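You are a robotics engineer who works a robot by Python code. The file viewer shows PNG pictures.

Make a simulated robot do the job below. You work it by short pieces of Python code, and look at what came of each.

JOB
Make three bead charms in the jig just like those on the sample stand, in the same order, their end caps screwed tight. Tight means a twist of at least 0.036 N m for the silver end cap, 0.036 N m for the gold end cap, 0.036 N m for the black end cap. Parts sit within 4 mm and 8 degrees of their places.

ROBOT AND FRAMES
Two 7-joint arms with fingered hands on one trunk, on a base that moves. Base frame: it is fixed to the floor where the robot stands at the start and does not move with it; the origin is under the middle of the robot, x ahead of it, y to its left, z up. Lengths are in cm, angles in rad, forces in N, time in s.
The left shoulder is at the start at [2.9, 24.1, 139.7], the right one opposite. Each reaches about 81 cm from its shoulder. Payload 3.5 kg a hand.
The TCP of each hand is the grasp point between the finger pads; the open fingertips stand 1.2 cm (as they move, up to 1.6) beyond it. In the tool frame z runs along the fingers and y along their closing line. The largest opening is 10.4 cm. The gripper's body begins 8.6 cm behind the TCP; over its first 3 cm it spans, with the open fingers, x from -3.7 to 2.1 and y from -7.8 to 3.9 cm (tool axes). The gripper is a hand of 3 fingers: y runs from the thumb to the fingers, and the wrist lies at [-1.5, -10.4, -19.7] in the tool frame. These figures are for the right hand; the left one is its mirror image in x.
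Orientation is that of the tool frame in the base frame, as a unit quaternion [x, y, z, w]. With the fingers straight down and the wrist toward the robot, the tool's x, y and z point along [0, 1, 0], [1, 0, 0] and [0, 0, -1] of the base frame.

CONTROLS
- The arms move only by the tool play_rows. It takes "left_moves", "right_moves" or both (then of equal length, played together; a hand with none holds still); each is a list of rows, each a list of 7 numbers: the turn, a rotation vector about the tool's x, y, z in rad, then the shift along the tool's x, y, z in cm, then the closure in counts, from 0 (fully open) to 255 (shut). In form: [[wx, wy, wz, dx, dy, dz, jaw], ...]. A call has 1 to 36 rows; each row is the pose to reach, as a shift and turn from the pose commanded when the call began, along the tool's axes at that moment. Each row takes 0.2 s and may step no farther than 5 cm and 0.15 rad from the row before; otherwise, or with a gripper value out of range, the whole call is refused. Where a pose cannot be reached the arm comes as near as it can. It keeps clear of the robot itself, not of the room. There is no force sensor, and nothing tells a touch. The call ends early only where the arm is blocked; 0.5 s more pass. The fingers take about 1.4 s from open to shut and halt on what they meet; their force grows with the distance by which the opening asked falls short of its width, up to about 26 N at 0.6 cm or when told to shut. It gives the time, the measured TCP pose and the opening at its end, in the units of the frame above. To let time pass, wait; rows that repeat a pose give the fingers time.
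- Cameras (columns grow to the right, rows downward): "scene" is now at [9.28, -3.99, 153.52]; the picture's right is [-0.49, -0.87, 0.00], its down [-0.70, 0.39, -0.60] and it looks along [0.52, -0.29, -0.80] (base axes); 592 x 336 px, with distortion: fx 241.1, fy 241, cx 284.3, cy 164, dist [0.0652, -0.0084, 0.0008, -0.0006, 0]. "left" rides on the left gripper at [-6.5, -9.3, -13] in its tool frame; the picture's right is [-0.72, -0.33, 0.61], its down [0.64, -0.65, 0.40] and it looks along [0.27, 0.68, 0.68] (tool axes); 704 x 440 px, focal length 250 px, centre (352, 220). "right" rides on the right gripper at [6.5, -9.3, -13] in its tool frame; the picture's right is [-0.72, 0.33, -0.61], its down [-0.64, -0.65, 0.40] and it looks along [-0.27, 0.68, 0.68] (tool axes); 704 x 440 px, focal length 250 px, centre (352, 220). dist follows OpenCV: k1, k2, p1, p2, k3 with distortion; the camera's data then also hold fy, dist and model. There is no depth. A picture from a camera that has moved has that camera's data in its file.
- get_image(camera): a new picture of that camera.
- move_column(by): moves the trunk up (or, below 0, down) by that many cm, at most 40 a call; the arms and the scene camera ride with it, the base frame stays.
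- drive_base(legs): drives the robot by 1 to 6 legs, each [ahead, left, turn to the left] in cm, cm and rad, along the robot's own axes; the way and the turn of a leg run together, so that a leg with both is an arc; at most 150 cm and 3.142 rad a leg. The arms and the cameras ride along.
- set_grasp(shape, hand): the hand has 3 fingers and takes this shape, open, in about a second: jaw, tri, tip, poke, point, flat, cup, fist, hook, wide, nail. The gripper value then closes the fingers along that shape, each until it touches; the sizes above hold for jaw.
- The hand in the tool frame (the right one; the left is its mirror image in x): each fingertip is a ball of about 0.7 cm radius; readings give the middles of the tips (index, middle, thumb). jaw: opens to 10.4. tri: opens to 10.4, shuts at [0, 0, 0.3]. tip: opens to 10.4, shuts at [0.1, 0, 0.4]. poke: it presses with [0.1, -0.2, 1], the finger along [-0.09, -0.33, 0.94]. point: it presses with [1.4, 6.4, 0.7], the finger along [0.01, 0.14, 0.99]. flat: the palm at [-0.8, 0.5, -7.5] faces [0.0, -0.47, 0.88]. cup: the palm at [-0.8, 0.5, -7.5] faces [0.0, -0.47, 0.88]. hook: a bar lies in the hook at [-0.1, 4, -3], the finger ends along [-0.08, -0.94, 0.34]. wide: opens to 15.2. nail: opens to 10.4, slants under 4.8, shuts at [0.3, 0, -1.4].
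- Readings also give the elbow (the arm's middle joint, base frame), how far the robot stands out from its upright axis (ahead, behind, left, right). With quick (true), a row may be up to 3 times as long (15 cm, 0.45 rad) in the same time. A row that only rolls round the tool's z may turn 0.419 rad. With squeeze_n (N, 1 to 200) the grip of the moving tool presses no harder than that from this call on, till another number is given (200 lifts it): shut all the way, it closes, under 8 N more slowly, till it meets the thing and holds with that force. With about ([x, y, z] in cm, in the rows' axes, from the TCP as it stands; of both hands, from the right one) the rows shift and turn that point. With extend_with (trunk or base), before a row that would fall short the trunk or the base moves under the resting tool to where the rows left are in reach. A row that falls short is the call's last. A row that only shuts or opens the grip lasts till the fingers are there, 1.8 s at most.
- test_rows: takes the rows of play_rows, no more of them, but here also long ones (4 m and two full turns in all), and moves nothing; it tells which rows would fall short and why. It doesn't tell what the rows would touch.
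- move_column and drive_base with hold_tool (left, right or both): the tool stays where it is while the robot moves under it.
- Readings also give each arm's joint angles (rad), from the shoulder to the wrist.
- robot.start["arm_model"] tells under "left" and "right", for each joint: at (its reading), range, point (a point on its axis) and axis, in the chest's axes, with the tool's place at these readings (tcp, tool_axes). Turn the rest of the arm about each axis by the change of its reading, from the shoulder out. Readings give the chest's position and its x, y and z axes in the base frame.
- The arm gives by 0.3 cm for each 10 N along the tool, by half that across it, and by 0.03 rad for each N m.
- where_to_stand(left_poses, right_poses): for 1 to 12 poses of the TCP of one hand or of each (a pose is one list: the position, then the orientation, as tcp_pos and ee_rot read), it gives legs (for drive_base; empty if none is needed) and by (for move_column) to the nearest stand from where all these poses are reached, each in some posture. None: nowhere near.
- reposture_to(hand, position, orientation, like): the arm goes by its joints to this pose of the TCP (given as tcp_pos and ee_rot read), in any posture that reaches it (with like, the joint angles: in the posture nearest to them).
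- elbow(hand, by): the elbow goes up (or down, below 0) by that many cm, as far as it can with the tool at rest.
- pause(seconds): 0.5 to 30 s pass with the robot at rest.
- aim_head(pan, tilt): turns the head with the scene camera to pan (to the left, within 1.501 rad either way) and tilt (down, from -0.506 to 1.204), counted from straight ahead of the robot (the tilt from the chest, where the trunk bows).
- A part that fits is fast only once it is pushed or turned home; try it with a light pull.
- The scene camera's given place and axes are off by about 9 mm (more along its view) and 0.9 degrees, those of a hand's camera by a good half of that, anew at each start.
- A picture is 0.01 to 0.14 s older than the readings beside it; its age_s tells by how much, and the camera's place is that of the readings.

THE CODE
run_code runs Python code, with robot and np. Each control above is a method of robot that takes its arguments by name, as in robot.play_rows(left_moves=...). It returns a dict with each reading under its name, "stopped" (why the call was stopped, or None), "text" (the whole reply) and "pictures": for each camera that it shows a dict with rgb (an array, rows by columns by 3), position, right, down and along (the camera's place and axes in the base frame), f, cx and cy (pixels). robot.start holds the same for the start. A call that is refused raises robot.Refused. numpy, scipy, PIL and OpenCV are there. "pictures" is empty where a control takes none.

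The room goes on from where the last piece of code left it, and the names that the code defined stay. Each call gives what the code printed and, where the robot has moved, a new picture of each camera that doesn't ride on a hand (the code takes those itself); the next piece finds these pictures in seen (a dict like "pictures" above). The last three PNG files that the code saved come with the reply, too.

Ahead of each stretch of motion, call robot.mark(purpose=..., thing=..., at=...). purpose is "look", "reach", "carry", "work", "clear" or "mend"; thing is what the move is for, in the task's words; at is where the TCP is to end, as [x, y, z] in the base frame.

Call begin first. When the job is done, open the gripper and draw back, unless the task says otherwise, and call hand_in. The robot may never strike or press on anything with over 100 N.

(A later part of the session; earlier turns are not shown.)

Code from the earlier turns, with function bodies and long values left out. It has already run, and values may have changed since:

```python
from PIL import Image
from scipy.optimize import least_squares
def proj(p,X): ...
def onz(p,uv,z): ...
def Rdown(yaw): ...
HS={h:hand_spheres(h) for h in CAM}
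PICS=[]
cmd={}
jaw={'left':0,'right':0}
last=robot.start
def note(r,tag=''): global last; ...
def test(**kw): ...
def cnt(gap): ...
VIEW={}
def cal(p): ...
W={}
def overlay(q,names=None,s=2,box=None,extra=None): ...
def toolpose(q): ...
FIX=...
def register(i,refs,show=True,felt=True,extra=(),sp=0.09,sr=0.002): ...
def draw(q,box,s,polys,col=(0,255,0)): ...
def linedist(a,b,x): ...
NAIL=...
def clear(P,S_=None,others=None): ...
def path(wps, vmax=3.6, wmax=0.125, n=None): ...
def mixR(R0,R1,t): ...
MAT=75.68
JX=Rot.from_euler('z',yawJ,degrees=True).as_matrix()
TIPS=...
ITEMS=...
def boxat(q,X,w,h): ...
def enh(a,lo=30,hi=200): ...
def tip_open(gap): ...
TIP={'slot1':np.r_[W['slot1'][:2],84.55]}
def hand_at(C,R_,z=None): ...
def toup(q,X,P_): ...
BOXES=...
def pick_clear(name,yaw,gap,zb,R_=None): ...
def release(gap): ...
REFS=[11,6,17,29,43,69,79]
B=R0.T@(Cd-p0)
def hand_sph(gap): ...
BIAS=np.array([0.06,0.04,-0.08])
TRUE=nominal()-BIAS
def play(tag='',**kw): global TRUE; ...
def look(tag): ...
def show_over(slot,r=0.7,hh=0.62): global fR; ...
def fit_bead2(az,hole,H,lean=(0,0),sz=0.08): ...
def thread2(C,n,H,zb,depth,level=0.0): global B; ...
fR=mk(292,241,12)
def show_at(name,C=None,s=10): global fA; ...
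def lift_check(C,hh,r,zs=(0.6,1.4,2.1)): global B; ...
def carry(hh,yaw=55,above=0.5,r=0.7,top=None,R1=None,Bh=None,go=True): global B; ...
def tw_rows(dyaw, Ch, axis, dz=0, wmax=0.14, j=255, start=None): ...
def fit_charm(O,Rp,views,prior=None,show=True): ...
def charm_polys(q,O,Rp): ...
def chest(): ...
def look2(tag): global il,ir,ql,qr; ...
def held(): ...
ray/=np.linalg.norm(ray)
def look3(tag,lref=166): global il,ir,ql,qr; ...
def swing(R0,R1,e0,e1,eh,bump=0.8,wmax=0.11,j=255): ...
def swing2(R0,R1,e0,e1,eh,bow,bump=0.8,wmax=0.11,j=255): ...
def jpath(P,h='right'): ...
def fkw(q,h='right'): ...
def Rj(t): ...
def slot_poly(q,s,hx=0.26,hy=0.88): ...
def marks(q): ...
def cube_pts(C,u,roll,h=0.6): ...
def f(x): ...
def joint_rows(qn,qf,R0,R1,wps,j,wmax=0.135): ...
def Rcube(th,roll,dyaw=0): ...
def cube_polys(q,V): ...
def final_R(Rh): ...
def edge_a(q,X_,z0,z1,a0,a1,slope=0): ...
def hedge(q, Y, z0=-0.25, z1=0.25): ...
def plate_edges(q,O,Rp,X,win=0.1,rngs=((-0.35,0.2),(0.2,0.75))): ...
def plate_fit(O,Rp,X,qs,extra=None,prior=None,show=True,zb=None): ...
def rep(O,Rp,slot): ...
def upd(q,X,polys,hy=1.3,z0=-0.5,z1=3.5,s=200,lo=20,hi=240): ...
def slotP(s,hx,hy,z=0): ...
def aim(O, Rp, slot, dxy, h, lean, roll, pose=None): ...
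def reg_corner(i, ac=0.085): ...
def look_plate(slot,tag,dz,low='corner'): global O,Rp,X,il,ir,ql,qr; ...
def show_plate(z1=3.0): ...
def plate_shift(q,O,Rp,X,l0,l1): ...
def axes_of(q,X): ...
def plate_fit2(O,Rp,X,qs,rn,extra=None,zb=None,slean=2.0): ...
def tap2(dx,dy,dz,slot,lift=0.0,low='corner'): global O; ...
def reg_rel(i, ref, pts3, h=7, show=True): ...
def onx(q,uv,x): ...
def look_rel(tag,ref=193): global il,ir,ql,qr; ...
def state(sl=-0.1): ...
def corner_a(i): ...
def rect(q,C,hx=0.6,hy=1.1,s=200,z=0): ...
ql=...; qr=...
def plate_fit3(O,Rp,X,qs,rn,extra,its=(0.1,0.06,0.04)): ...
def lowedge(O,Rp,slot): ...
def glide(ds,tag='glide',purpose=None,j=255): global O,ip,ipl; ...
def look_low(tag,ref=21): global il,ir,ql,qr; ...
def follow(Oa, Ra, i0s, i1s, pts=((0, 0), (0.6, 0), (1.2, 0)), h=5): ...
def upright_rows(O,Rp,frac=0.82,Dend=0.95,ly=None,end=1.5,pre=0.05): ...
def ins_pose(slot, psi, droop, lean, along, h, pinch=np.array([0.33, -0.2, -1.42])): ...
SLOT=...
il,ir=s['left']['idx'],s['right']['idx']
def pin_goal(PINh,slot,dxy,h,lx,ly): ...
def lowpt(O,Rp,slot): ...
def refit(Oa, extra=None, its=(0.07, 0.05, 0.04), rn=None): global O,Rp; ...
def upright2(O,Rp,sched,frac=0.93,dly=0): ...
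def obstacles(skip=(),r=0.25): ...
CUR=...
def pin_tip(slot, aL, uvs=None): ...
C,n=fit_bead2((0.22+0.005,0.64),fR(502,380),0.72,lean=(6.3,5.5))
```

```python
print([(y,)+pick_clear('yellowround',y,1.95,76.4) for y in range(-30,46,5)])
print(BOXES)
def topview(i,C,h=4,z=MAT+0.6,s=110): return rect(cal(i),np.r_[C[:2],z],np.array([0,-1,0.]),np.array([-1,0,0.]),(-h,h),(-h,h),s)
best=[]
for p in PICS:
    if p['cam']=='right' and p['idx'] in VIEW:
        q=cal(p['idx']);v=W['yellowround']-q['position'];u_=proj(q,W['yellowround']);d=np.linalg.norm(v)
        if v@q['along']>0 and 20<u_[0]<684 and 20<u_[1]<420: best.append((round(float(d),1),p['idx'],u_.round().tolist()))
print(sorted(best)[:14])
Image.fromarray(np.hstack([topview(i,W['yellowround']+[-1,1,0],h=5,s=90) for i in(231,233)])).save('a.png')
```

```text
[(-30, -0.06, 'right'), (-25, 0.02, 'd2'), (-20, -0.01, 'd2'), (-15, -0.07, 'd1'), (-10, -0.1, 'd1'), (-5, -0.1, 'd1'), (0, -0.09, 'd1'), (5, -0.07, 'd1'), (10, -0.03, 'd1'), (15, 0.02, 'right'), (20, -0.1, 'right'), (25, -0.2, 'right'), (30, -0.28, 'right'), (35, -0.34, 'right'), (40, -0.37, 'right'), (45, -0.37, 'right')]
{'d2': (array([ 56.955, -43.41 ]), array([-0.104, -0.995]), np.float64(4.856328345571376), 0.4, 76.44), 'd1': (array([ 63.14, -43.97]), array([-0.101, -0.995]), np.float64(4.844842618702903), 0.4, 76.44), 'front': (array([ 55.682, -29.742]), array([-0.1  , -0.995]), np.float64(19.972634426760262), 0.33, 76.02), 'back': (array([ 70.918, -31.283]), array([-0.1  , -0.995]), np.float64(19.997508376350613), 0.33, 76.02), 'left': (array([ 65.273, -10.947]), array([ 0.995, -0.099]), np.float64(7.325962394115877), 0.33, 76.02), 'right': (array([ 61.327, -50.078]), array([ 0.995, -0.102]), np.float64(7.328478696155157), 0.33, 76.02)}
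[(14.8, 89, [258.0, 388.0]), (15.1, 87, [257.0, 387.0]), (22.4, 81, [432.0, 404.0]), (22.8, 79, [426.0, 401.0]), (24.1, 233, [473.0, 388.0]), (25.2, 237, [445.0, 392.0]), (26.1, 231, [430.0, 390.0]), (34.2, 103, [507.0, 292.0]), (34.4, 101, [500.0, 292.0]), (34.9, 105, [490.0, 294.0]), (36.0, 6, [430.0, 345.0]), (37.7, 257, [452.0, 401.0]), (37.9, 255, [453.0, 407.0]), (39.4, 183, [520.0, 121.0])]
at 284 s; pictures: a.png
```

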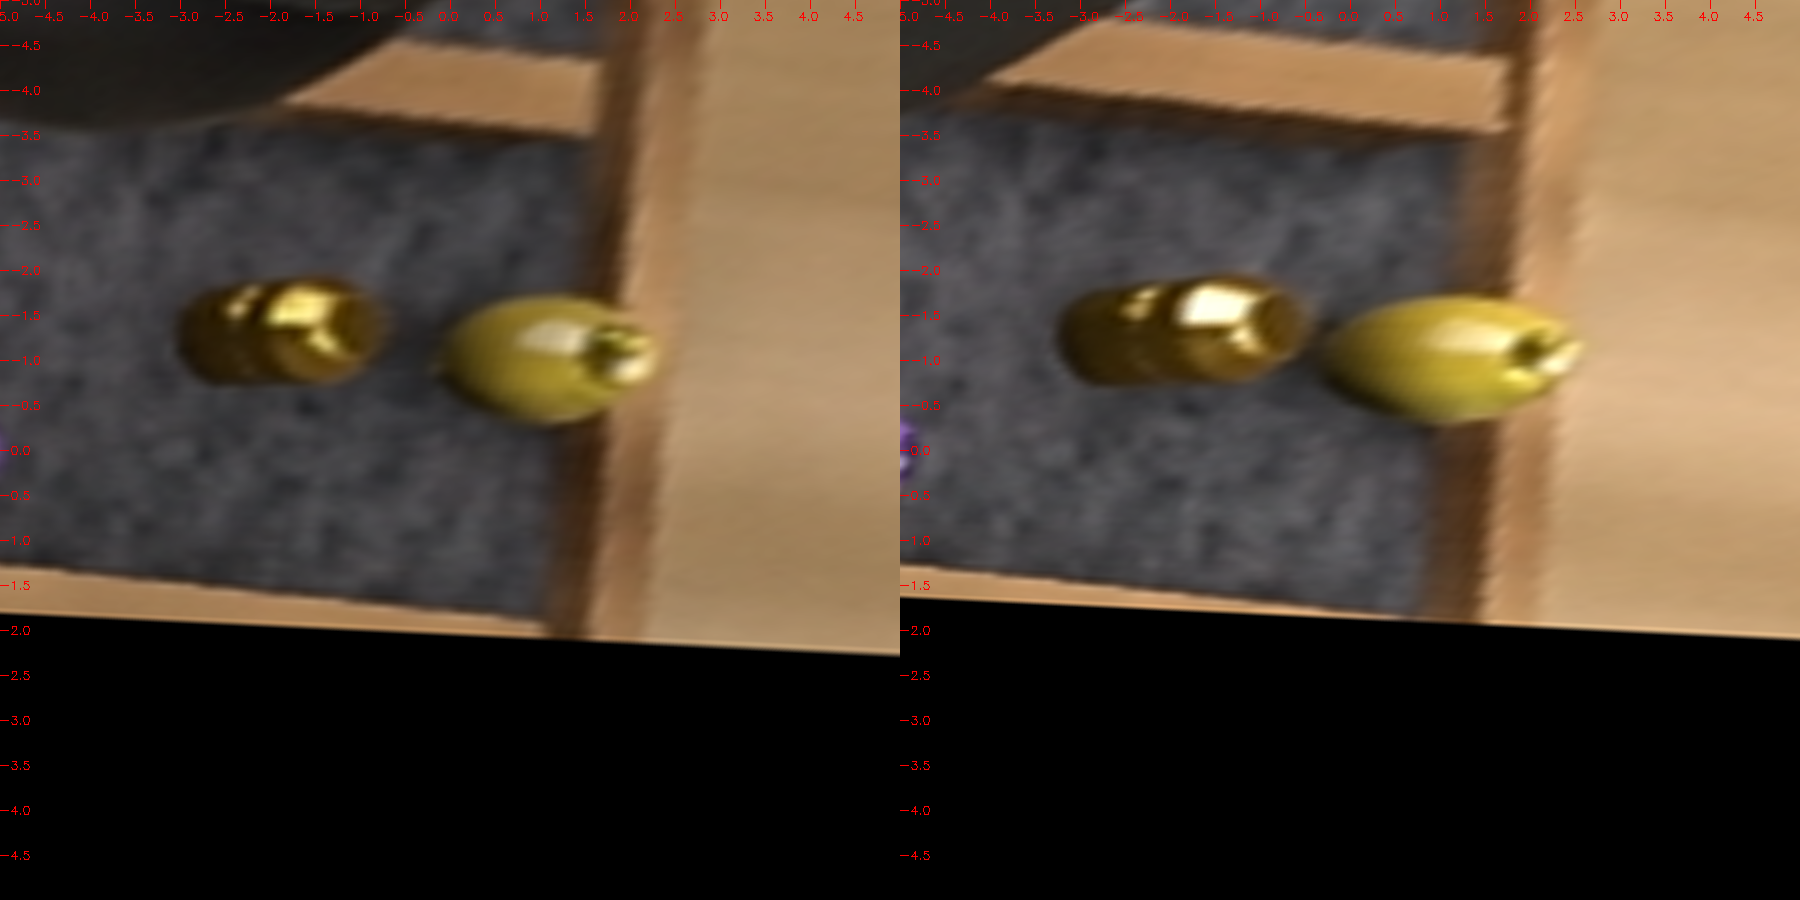

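```python
def leave_rows(R1,pu,j,rise=1.6,j1=None,vmax=3.4):
    p0,R0=cmd['right'];d=(pu-p0)*[1,1,0];u=d/np.linalg.norm(d);j1=j if j1 is None else j1
    return path([(p0,R0,j),(p0+[0,0,rise]+u*0.25,R0,j),(p0+d*0.45+[0,0,rise*0.85],mixR(R0,R1,0.45),j1),(pu,R1,j1)],vmax=vmax,wmax=0.125)
def change_and_reach(name,label,shape,R1,gap,pg,relgap=2.2,zu=81.5,top=None,C=None,rise=1.8,go=True):
    global CUR
    j=cnt(relgap);pu=np.r_[pg[:2],zu];P=leave_rows(R1,pu,j,rise)
    oth=obstacles();cl=clear(P,S_=hand_sph(relgap),others=oth);print(len(P),cl)
    c2=clear([(pu,R1,0)],S_=tip_open(10.6),others=oth);print('open',c2.ravel());jo=cnt(gap);Q=[(pu+(pg-pu)*t,R1,jo) for t in(0.02,0.08,0.18,0.33,0.52,0.73,0.9,1)];r=test(right=P+Q)
    if not go: return
    assert cl[1].min()>1 and cl[2].min()>0.1 and c2.min()>1.5 and r['text'].startswith('every')
    release(relgap);CUR=label;robot.mark(purpose='reach',thing=CUR,at=[float(v) for v in pg]);play('over',right=P)
    note(robot.set_grasp(shape=shape,hand='right'),shape);jaw['right']=0;HS['right']=NAIL if shape=='nail' else TIPS
    play('reach',right=Q);look('at')
    show_at(name,C if C is not None else None if top is None else np.r_[W[name][:2],MAT+top])
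print([(y,)+pick_clear('yellowround',y,1.9,76.47) for y in range(-30,21,5)])
change_and_reach('yellowround','yellow round bead','tip',Rdown(-18),1.95,hand_at(W['yellowround'],Rdown(-18),77.1),top=1.2)
```

```text
[(-30, -0.01, 'right'), (-25, 0.09, 'd2'), (-20, 0.06, 'd2'), (-15, -0.01, 'd1'), (-10, -0.04, 'd1'), (-5, -0.04, 'd1'), (0, -0.03, 'd1'), (5, -0.01, 'd1'), (10, 0.03, 'd1'), (15, 0.06, 'right'), (20, -0.05, 'right')]
9 [[ 7.8  8.1  8.4  8.4  9.1  8.4  7.4  6.5  6.1]
 [15.  17.4 21.  24.8 27.6 28.3 29.3 30.2 30.6]
 [ 1.4  2.6  5.4  8.3  8.6  7.4  6.3  5.6  5.4]]
open [ 4.4 30.6  3.7]
every row is in reach
right fingertips at the last pose, as now bent (base frame): [[61.1, -48.6, 78.9], [59.2, -49.2, 83.3], [58.6, -47.8, 79.1]]
release right t 285.1 pos [ 48.84 -27.13  83.35] err [-0.056 -0.052  0.129] roterr [-0.002 -0.001  0.003] gap 2.22 q [1.457, 1.004, -1.555, 2.29, 0.813, -1.147, 0.913]
over right t 287.4 pos [ 59.88 -48.78  81.76] err [ 0.151 -0.335  0.26 ] roterr [-0.007  0.003  0.   ] gap 2.27 q [1.408, 1.197, -1.497, 1.834, 0.763, -1.044, 1.196]
reach right t 292.0 pos [ 59.86 -48.54  77.52] err [ 0.131 -0.095  0.22 ] roterr [-0.005  0.004 -0.002] gap 1.78 q [1.321, 1.15, -1.515, 1.768, 0.67, -0.969, 1.258]
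reg 258 left 22 med 0.18 max 1.11 [ 0.005 -0.003 -0.009] [-0.332 -0.076  0.227]
reg 259 right 28 med err 0.74 max 9.58 [-0.061 -0.271  0.024] [-1.862 -2.875 -9.791]
pics 258 259 cam-based err [ 0.272 -0.049  0.264] rot [-0.433  0.558  0.487] tips [[0.08, 1.76, 0.48], [-0.9, -0.38, -4.73], [0.01, -1.8, 0.32]]
actual - nominal [ 0.251 -0.069  0.302]
tips [[ 61.673 -48.868  77.241]
 [ 58.259 -47.863  77.426]] mid rel [ 0.245 -0.028  0.453]
at 292 s; pictures: scene, a.png
```

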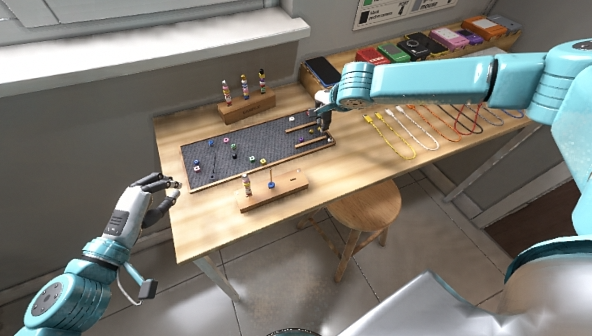

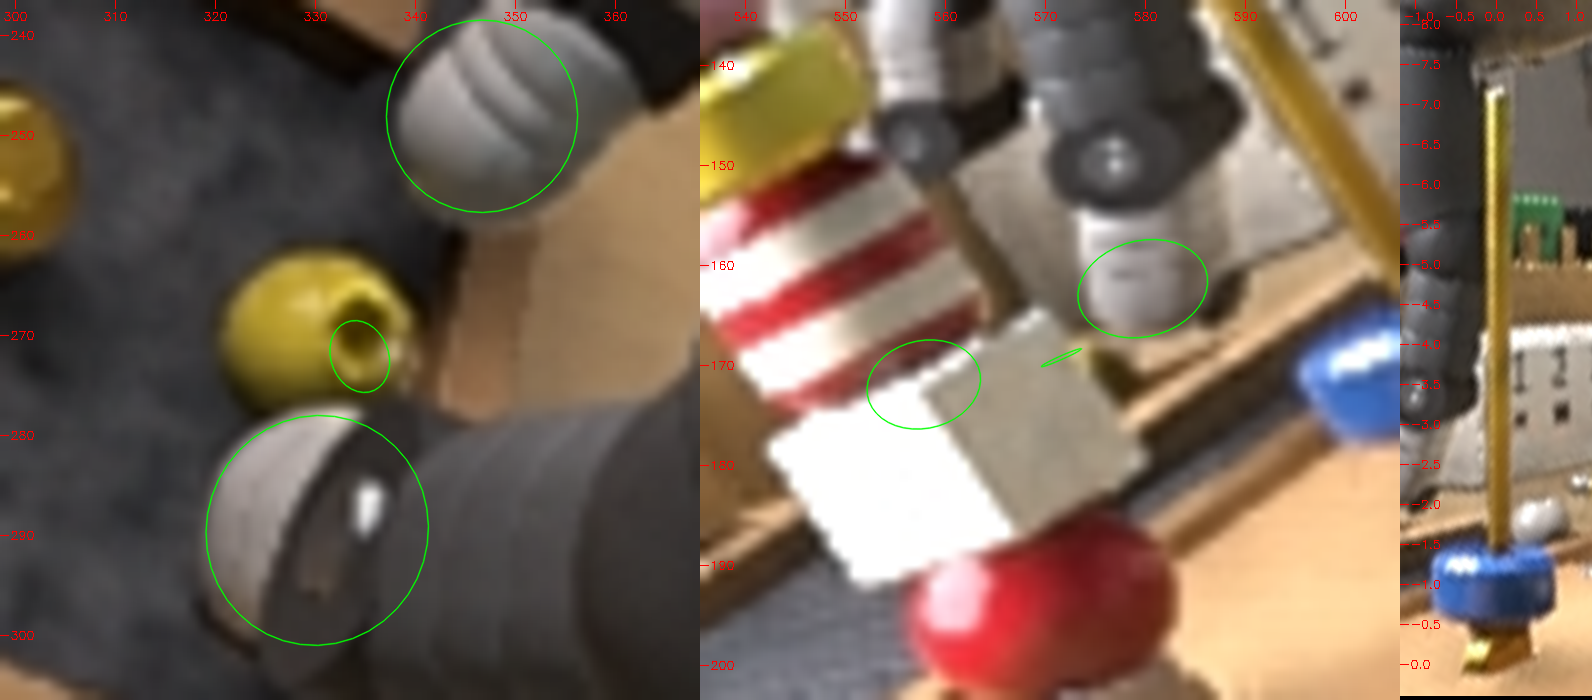

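```python
REFS2=[11,6,17,43,79,87,231,233];register(ir,REFS2);qr=cal(ir);ACT=toolpose(ir);print(ACT[0]-(TRUE+BIAS),ACT[0]-np.array(last['right_tcp_pos']))
bxx=boxat(cal(ir),np.r_[W['yellowround'][:2],MAT+1.2],70,70)
for uv,z in((fA(366,338),MAT+1.18),(fA(318,340),MAT+0.62)): Xb=onz(qr,uv,z);print(Xb,Xb-W['yellowround'],ACT[1].T@(Xb-ACT[0]))
Image.fromarray(overlay(qr,s=2)).save('a.png')
```

```text
reg 259 right 61 med err 0.62 max 9.81 [-0.01  -0.17   0.066] [-0.604 -7.768 -4.68 ]
[ 0.207 -0.083  0.209] [ 0.097  0.031 -0.049]
[ 59.788 -48.33   76.86 ] [0.067 0.008 0.496] [ 0.121 -0.21   0.613]
[ 59.913 -48.284  76.3  ] [ 0.191  0.054 -0.064] [ 0.204 -0.101  1.172]
at 292 s; pictures: a.png
```

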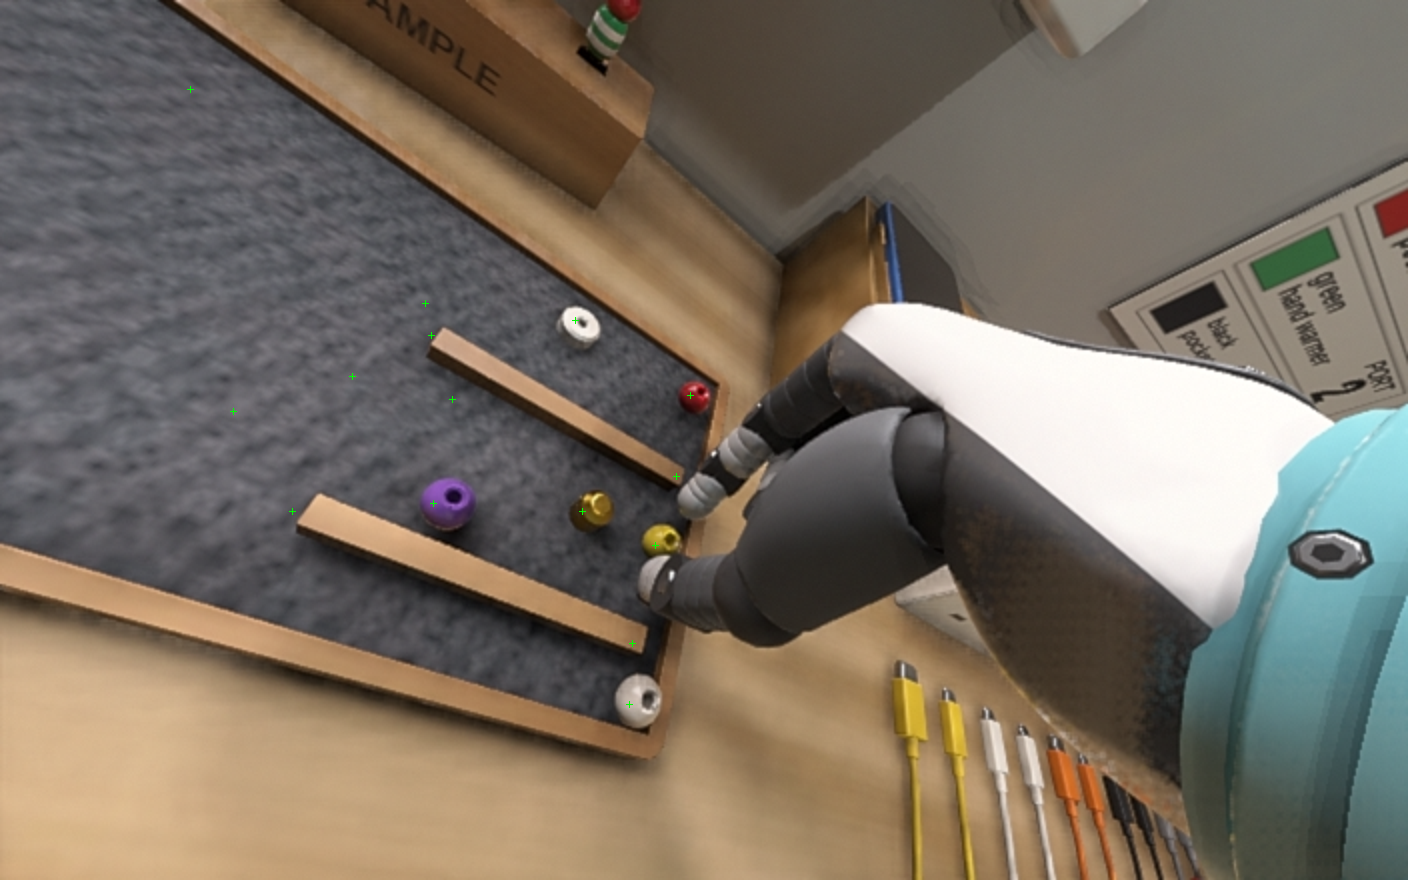

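```python
for k in('goldeye','goldtip','silvereye','silvertip'): FIX.pop(k,None)
print(FIX);REFS[:]=[11,6,17,29,43,69,79,87,231,233]
def grip_rel(name,Bm,Bt=(0.1,-0.07,0.45),sq=6,lift=(0.5,1.3,2.1),hh=0.58,r=0.68):
    # Bm: the thing's middle in the tool frame as measured; Bt: where it is to sit
    global B
    p0,R0=cmd['right'];d=R0@(np.array(Bm)-Bt);pg=p0+d;print('move',d)
    robot.mark(purpose='reach',thing=CUR,at=[float(v) for v in pg])
    play('grip',right=[(p0+d*[.9,.9,.5],R0,jaw['right']),(pg,R0,jaw['right']),(pg,R0,255)],squeeze_n=sq)
    C=ACT[0]+ACT[1]@np.array(Bm);ITEMS.pop(name,None);FIX.pop(name,None);look('grip');B=ACT[1].T@(C-ACT[0]);print('in hand',B);show_at(name,C+[0,0,hh]);return C
Cg=grip_rel('yellowround',(0.16,-0.15,1.17))
```

```text
{'pinkcube': 0.42, 'greencube': 0.42, 'yellowcube': 0.42, 'pinkdisc': 0.42, 'whitedisc': 0.42, 'blackeye': 0.42, 'slot2': 1.1, 'slot3': 1.1, 'screwL': 0.55, 'screwR': 0.55}
move [-0.065  0.076 -0.72 ]
grip right t 293.9 pos [ 59.74 -48.38  76.84] err [ 0.005 -0.016  0.238] roterr [ 0.002 -0.009 -0.005] gap 0.71 q [1.304, 1.145, -1.518, 1.759, 0.653, -0.958, 1.271]
reg 260 left 21 med 0.11 max 0.65 [ 0.018 -0.016 -0.014] [-0.299 -0.364  0.164]
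reg 261 right 56 med err 0.45 max 5.39 [-0.023 -0.163  0.131] [ 2.504 -2.87  -7.178]
pics 260 261 cam-based err [ 0.105 -0.075  0.236] rot [ 0.006 -0.319 -0.001] tips [[0.14, 1.09, 0.36], [-0.88, -0.32, -5.1], [0.02, -1.17, 0.32]]
actual - nominal [ 0.155 -0.088  0.297]
in hand [ 0.129 -0.025  0.536]
tips [[ 60.893 -48.552  76.645]
 [ 58.702 -47.986  76.69 ]] mid rel [-0.055  0.042 -0.215]
at 294 s; pictures: scene, a.png
```

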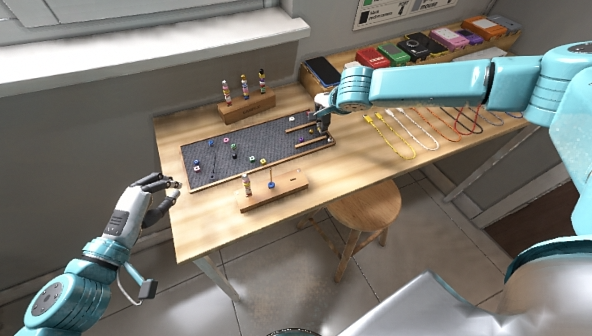

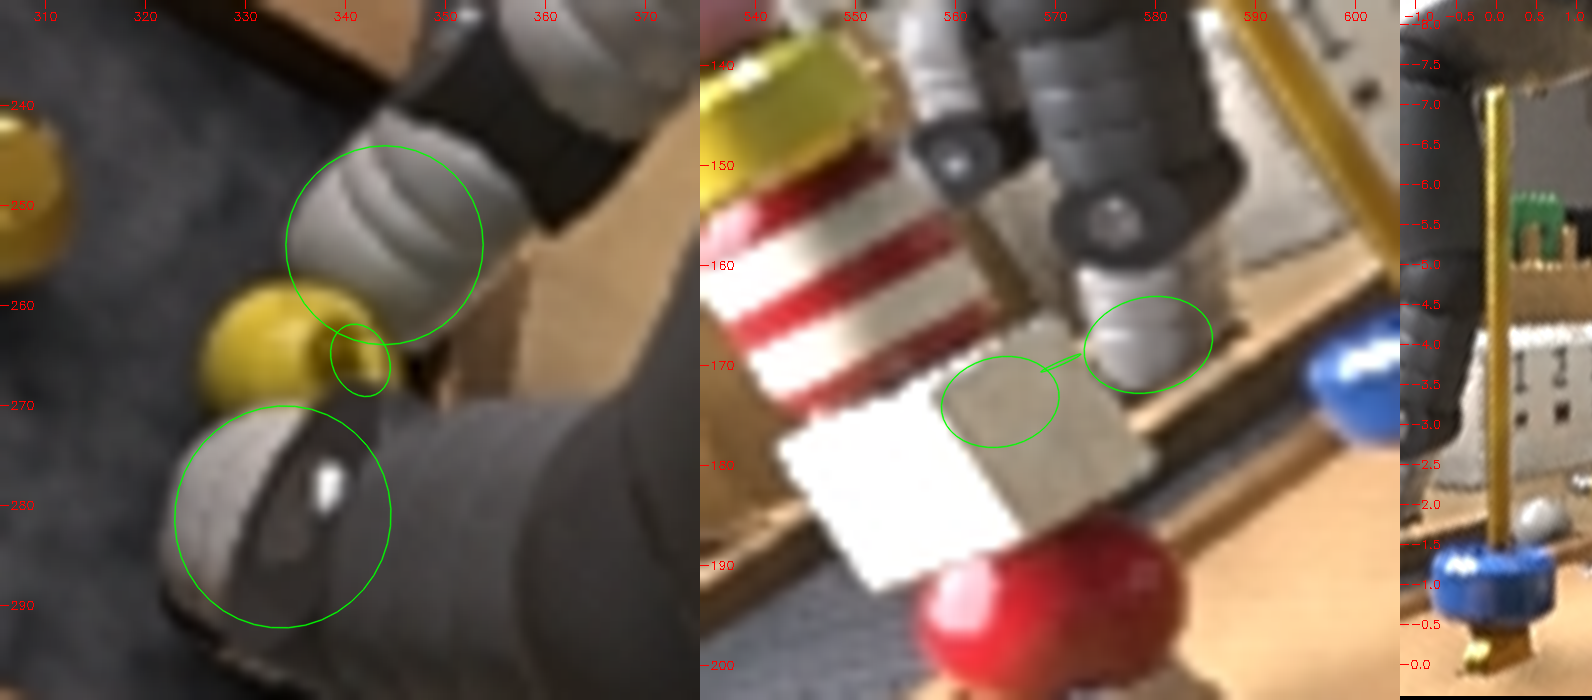

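```python
def tool_ray(i,uv):
    o,v=ray(cal(i),np.array(uv,float));tp,tR=toolpose(i);return tR.T@(o-tp),tR.T@v
def in_hand_y(i,uv,y=-0.05): o,v=tool_ray(i,uv);return o+v*(y-o[1])/v[1]
print([(p['idx'],p.get('tag')) for p in PICS[76:104] if p['cam']=='right'])
ids=[81,83,113,115,259,ir]
Image.fromarray(np.hstack([enh(draw(PICS[i],(315,240,360,295),7,[]),0,200) for i in ids])).save('a.png')
for i in ids: print(i,PICS[i]['read']['right_fingertips'] if 'right_fingertips' in PICS[i]['read'] else '',toolpose(i)[0].round(2))
```

```text
[(77, 'thread'), (79, 'at'), (81, 'grip'), (83, 'over'), (85, 'thread'), (87, 'at'), (89, 'grip'), (91, 'over'), (93, 'thread'), (95, 'at'), (97, 'grip'), (99, 'lift'), (101, 'at'), (103, 'grip')]
81 [[0.01, 1.03, 0.44], [-0.82, -0.26, -5.24], [0.0, -1.3, 0.35]] [ 59.26 -36.79  76.78]
83 [[0.01, 1.03, 0.44], [-0.8, -0.19, -5.78], [0.13, -1.18, 0.35]] [ 49.4  -21.47  85.89]
113 [[0.13, 1.22, 0.38], [-0.89, -0.36, -4.91], [0.05, -1.18, 0.34]] [ 69.48 -15.87  76.76]
115 [[-0.03, 1.16, 0.41], [-0.78, -0.26, -5.84], [-0.04, -1.02, 0.35]] [ 49.78 -21.4   86.22]
259 [[0.08, 1.76, 0.48], [-0.9, -0.38, -4.73], [0.01, -1.8, 0.32]] [ 59.96 -48.51  77.47]
261 [[0.14, 1.09, 0.36], [-0.88, -0.32, -5.1], [0.02, -1.17, 0.32]] [ 59.84 -48.44  76.84]
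at 294 s; pictures: a.png
```

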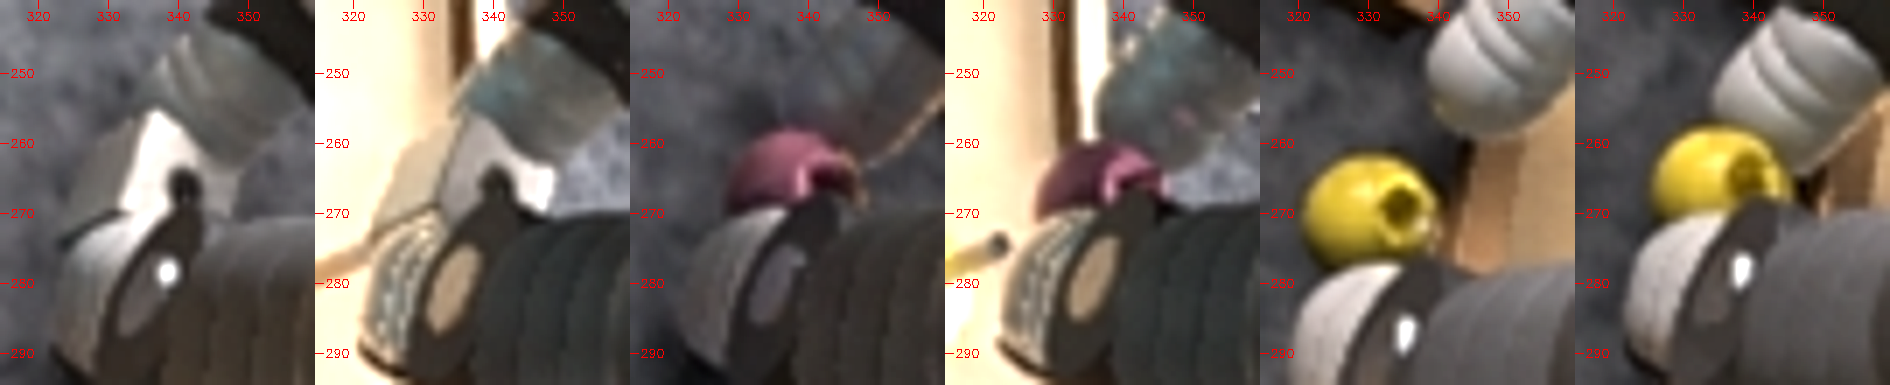

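```python
for i,uv in((113,(337.8,267.3)),(115,(336.8,268.6)),(ir,(334.7,266.7))):
    ft=np.array(PICS[i]['read']['right_fingertips']);m=(ft[0]+ft[2])/2;print(i,in_hand_y(i,uv,m[1]-0.05).round(2),'mid',m.round(2))
print([(p['idx'],p.get('tag')) for p in PICS[66:78] if p['cam']=='right'])
Image.fromarray(np.hstack([enh(draw(PICS[i],(315,240,360,295),10,[]),0,200) for i in (73,75,115,ir)])).save('a.png')
```

```text
113 [ 0.13 -0.03  0.39] mid [0.09 0.02 0.36]
115 [0.03 0.02 0.67] mid [-0.04  0.07  0.38]
261 [ 0.32 -0.09  0.48] mid [ 0.08 -0.04  0.34]
[(67, 'home'), (69, 'overred'), (71, 'atbead'), (73, 'grip'), (75, 'over'), (77, 'thread')]
at 294 s; pictures: a.png
```

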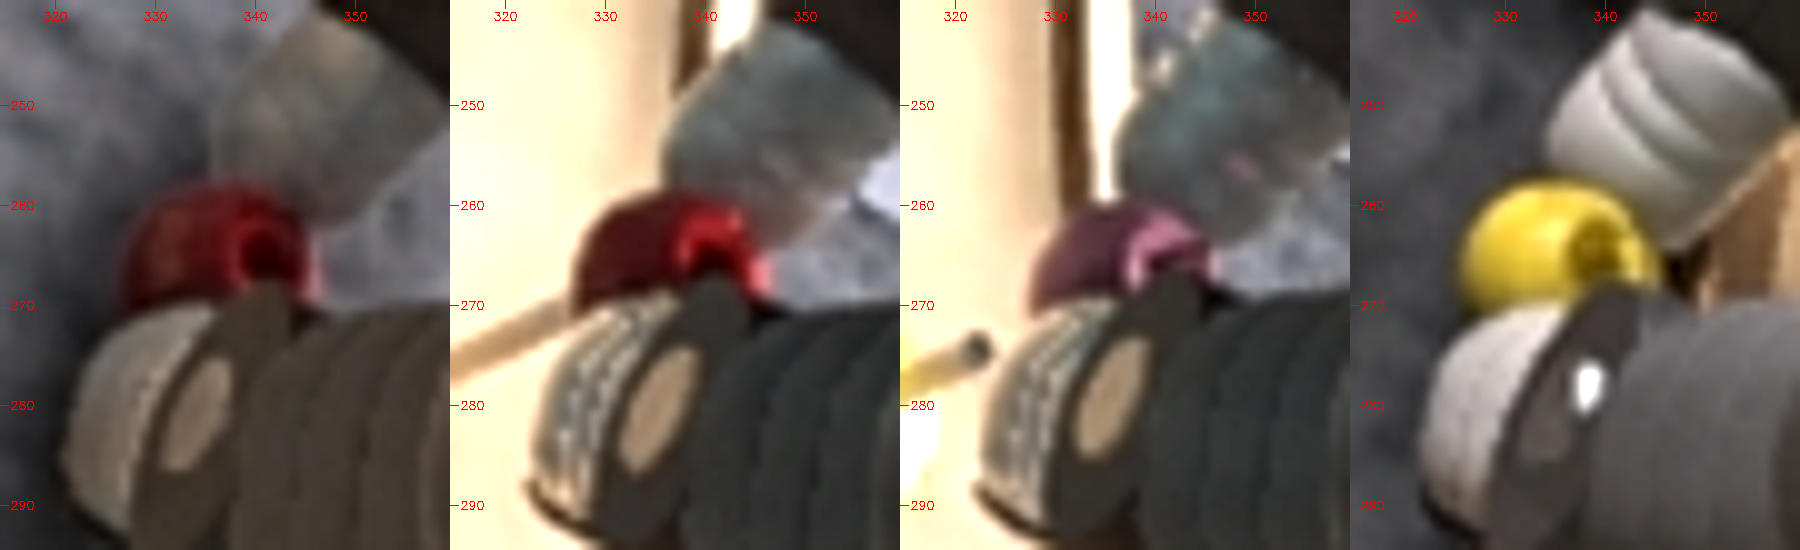

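```python
lift_check(ACT[0]+ACT[1]@np.array([0.2,-0.1,0.52]),0.58,0.68)
```

```text
[ 0.2  -0.1   0.52]
lift right t 294.9 pos [ 59.89 -48.49  78.98] err [ 0.175 -0.123  0.279] roterr [ 0.002 -0.003 -0.008] gap 0.57 q [1.339, 1.166, -1.494, 1.792, 0.7, -1.0, 1.232]
reg 262 left 22 med 0.15 max 1.14 [ 0.017 -0.011 -0.006] [-0.207 -0.303  0.478]
reg 263 right 64 med err 0.4 max 4.15 [ 0.005 -0.09  -0.009] [ 2.519 -7.121 -5.926]
pics 262 263 cam-based err [ 0.278 -0.14   0.249] rot [ 0.289  0.038 -0.004] tips [[0.11, 1.02, 0.48], [-0.75, -0.14, -5.78], [0.02, -1.17, 0.32]]
actual - nominal [ 0.309 -0.158  0.309]
(303, 236, 367, 300)
at 295 s; pictures: scene, a.png
```

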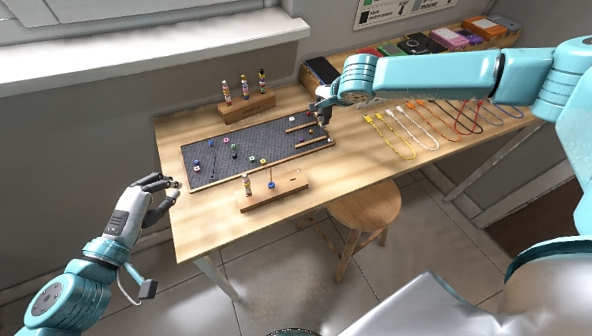

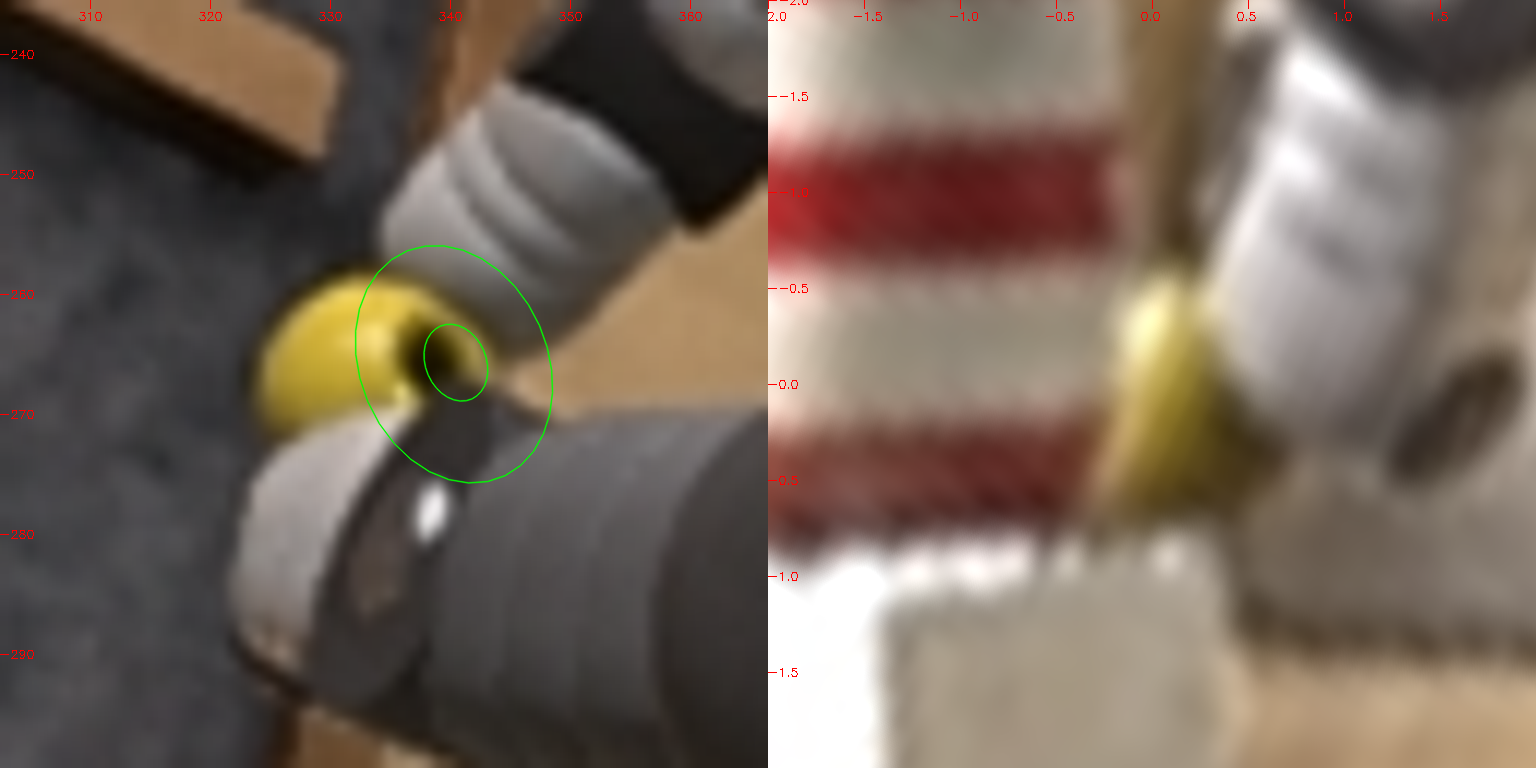

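```python
def in_hand_z(i,uv,z): o,v=tool_ray(i,uv);return o+v*(z-o[2])/v[2]
print(in_hand_z(ir,(333.2,267.6),0.62).round(2),in_hand_y(ir,(333.2,267.6),-0.12).round(2),ACT[0])
p0,R0=cmd['right'];dz=ACT[0][2]-0.64-(MAT+0.62)+0.04;print(dz);dl=np.r_[(np.array([59.84,-48.44,0])-ACT[0])[:2]*0.5,0]
P=[(p0+dl*f-[0,0,dz*f],R0,255) for f in(0.35,0.75,0.93,1.0)]+[(p0+dl-[0,0,dz],R0,cnt(1.7))]
robot.mark(purpose='mend',thing=CUR,at=[float(v) for v in P[-1][0]]);play('setback',right=P);look('setback');show_at('yellowround',Cg+[0,0,0.58])
```

```text
[ 0.33 -0.13  0.62] [ 0.33 -0.12  0.63] [ 59.993 -48.508  78.951]
2.0507144267418136
setback right t 297.1 pos [ 59.71 -48.37  76.88] err [ 0.04  -0.023  0.227] roterr [-0.002 -0.003 -0.005] gap 1.58 q [1.295, 1.145, -1.501, 1.765, 0.653, -0.967, 1.265]
reg 264 left 22 med 0.12 max 0.9 [ 0.017 -0.014 -0.005] [-0.428 -0.236  0.206]
reg 265 right 62 med err 0.41 max 5.27 [ 0.05  -0.041  0.082] [ 1.645 -2.806 -6.392]
pics 264 265 cam-based err [ 0.158 -0.021  0.342] rot [-0.272 -0.034  0.004] tips [[0.0, 1.58, 0.44], [-0.85, -0.42, -5.19], [0.02, -1.64, 0.28]]
actual - nominal [ 0.219 -0.052  0.403]
tips [[ 61.306 -48.764  76.721]
 [ 58.242 -47.774  76.887]] mid rel [-0.078  0.043 -0.078]
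at 297 s; pictures: scene, a.png
```

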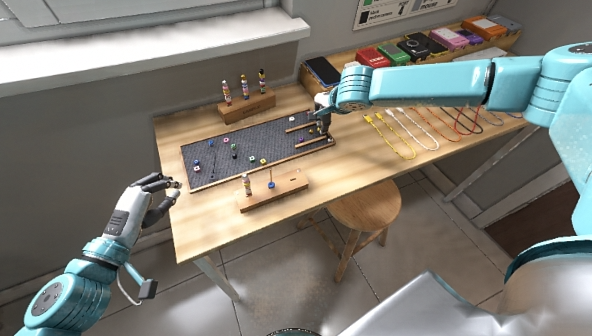

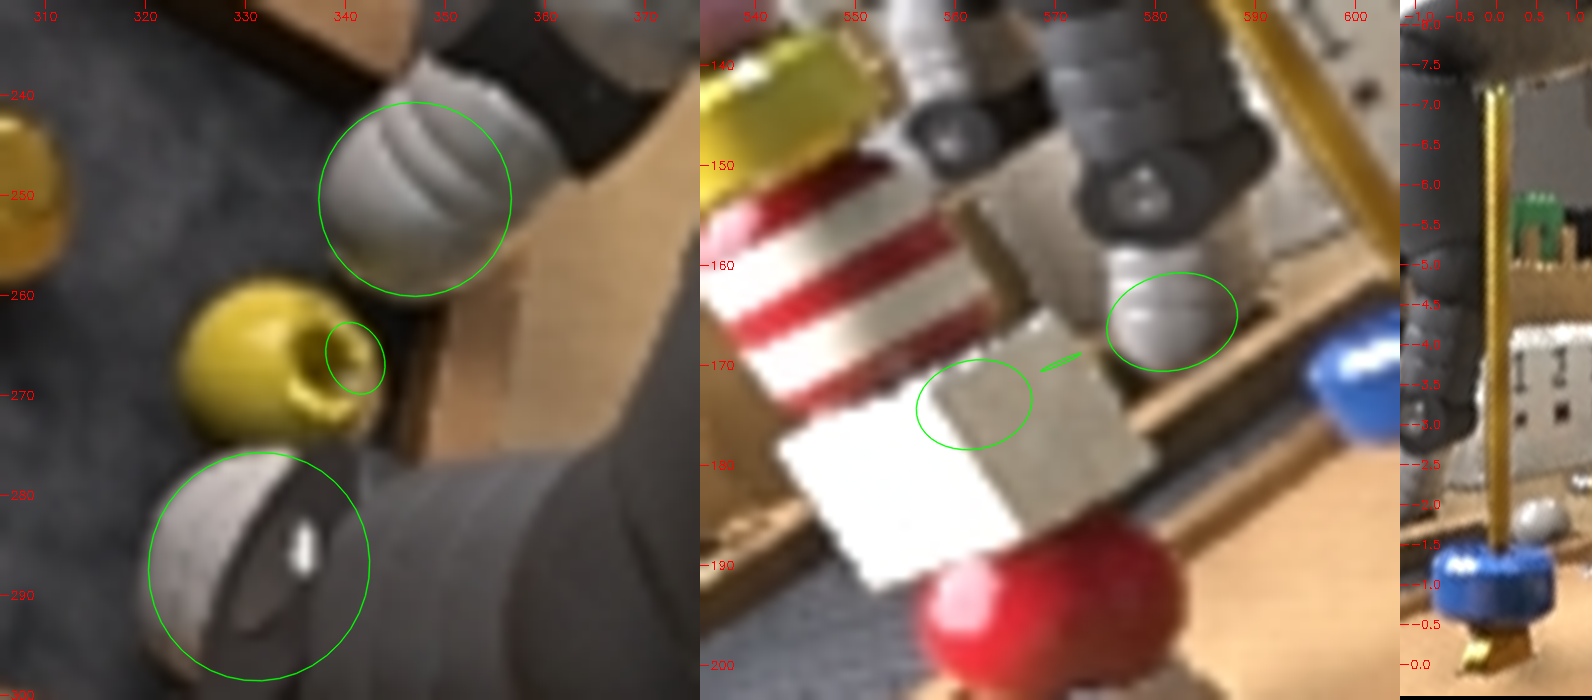

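```python
Bm=in_hand_z(ir,fA(279,362),ACT[0][2]-(MAT+0.62));print(Bm)
Cg=grip_rel('yellowround',Bm,Bt=(0.07,-0.05,0.36),sq=5)
```

```text
[ 0.316 -0.01   0.695]
move [ 0.111  0.22  -0.337]
grip right t 298.7 pos [ 59.92 -48.19  76.72] err [ 0.157 -0.084  0.385] roterr [ 0.004 -0.004 -0.005] gap 0.53 q [1.292, 1.134, -1.501, 1.754, 0.648, -0.963, 1.269]
reg 266 left 19 med 0.12 max 2.72 [ 0.01  -0.025 -0.025] [-0.576 -0.153 -0.019]
reg 267 right 56 med err 0.49 max 5.42 [-0.006 -0.106  0.065] [ 2.938 -2.543 -9.525]
pics 266 267 cam-based err [ 0.321 -0.085  0.473] rot [-0.005 -0.078  0.003] tips [[0.09, 0.97, 0.55], [-0.9, -0.33, -5.24], [-0.05, -1.4, 0.32]]
actual - nominal [ 0.365 -0.095  0.553]
in hand [ 0.068 -0.202  0.51 ]
tips [[ 61.008 -48.318  76.426]
 [ 58.706 -47.736  76.659]] mid rel [-0.053  0.042 -0.335]
at 299 s; pictures: scene, a.png
```

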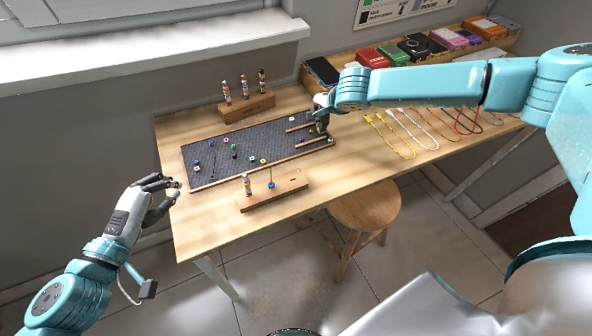

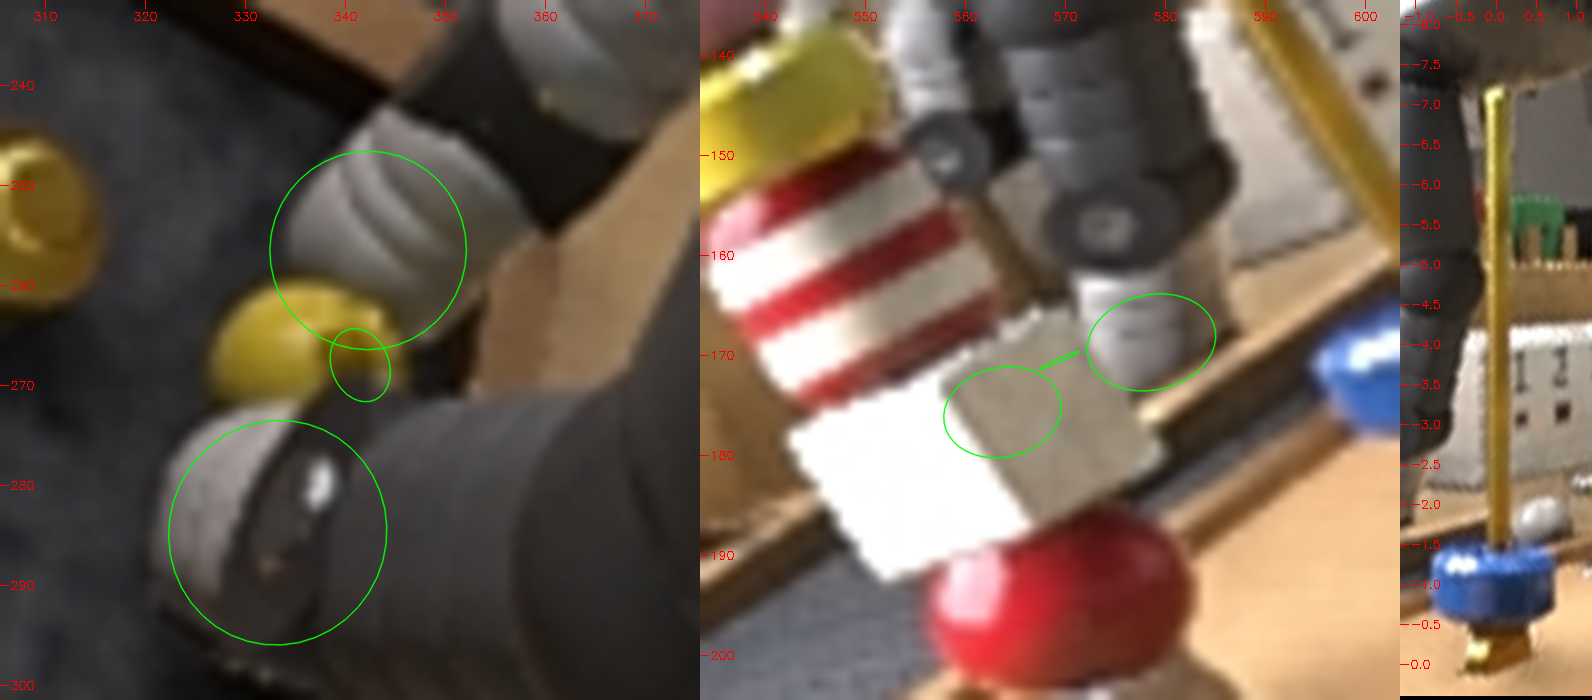

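```python
lift_check(ACT[0]+ACT[1]@np.array([0.12,-0.2,0.5]),0.58,0.68)
```

```text
[ 0.12 -0.2   0.5 ]
lift right t 299.7 pos [ 59.82 -48.29  78.76] err [ 0.028 -0.175  0.295] roterr [ 0.004 -0.002 -0.008] gap 0.53 q [1.319, 1.159, -1.482, 1.792, 0.686, -1.002, 1.241]
reg 268 left 23 med 0.09 max 1.04 [-0.002 -0.015 -0.019] [-0.199 -0.384  0.688]
reg 269 right 64 med err 0.39 max 4.24 [-0.045 -0.083 -0.032] [ 1.872 -8.278 -5.237]
pics 268 269 cam-based err [ 0.169 -0.154  0.111] rot [ 0.284  0.067 -0.002] tips [[0.09, 0.97, 0.55], [-0.84, -0.35, -5.71], [-0.05, -1.4, 0.32]]
actual - nominal [ 0.242 -0.173  0.222]
(304, 237, 368, 301)
at 300 s; pictures: scene, a.png
```

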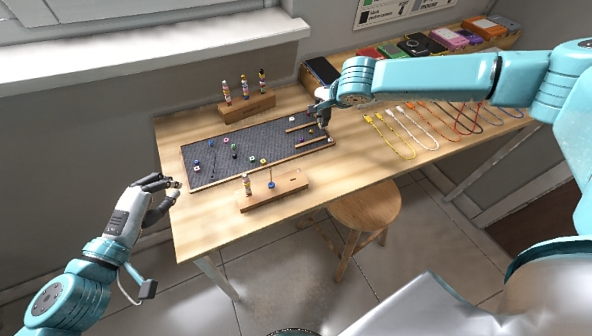

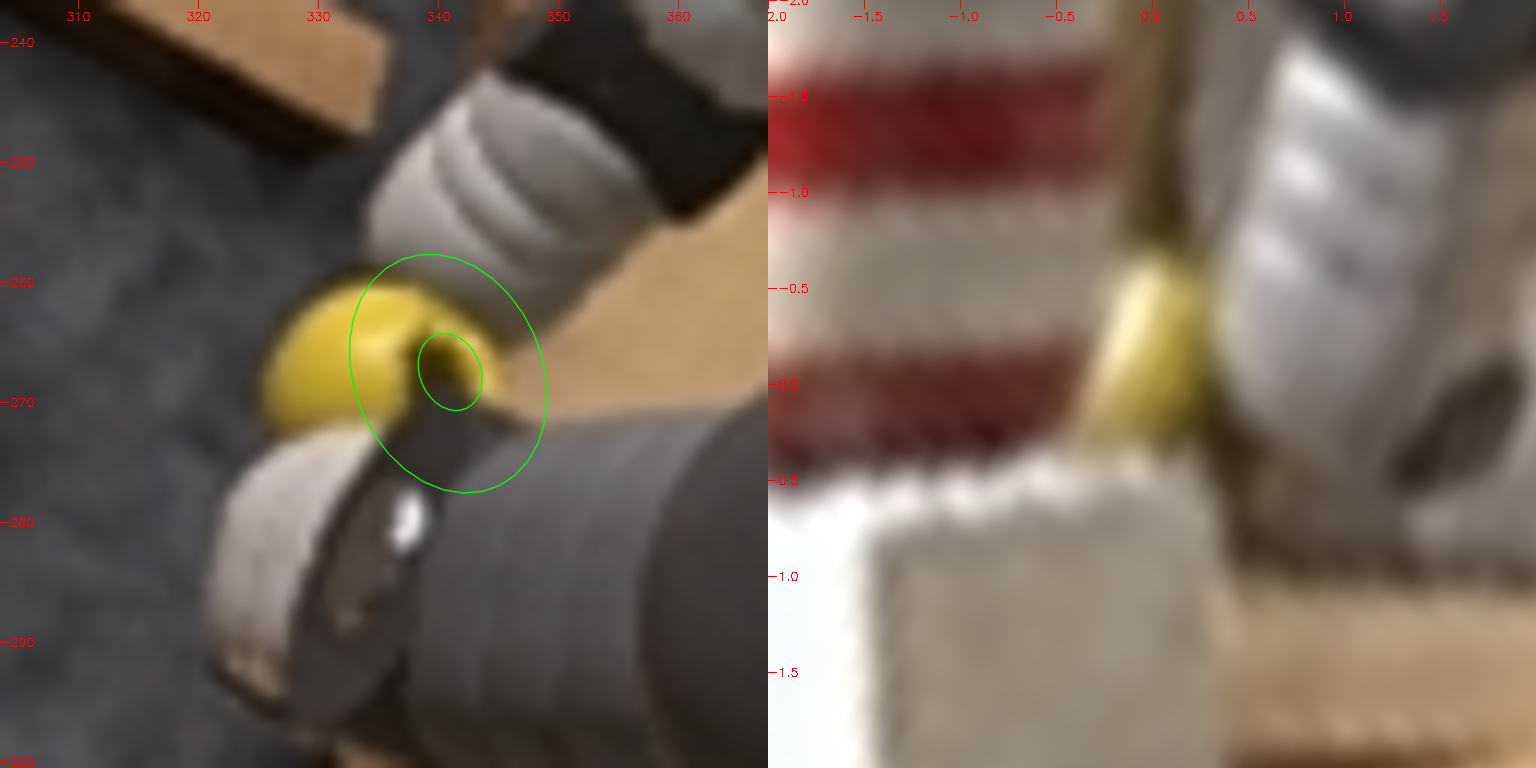

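```python
carry(0.62,yaw=25,above=0.5,r=0.68,Bh=(0.15,-0.22,0.55))
```

```text
11 [[ 2.3  4.5  5.9  6.9  7.6  8.4  8.5  8.3  8.3  7.9  7.6]
 [29.7 30.  29.3 28.7 28.2 27.2 24.6 21.9 19.2 17.2 16.4]
 [13.2 14.1 13.8 13.6 12.3 10.   7.7  5.2  2.6  0.8  0.3]]
carry right t 302.4 pos [ 48.92 -26.83  86.22] err [-0.028  0.129  0.   ] roterr [ 0.002  0.003 -0.009] gap 0.57 q [1.496, 1.049, -1.527, 2.361, 0.801, -1.147, 1.014]
reg 270 left 23 med 0.13 max 0.55 [-0.006 -0.008 -0.005] [-0.284 -0.013  0.074]
reg 271 right 95 med err 0.21 max 2.82 [ 0.033 -0.075 -0.077] [ 0.345 -1.636  4.428]
pics 270 271 cam-based err [0.01  0.153 0.104] rot [ 0.214  0.194 -0.518] tips [[0.09, 0.97, 0.55], [-0.84, -0.35, -5.71], [0.02, -1.36, 0.34]]
actual - nominal [0.058 0.119 0.148]
bead rel tip [0.008 0.158 1.225]
(297, 243, 361, 307)
at 302 s; pictures: scene, a.png
```

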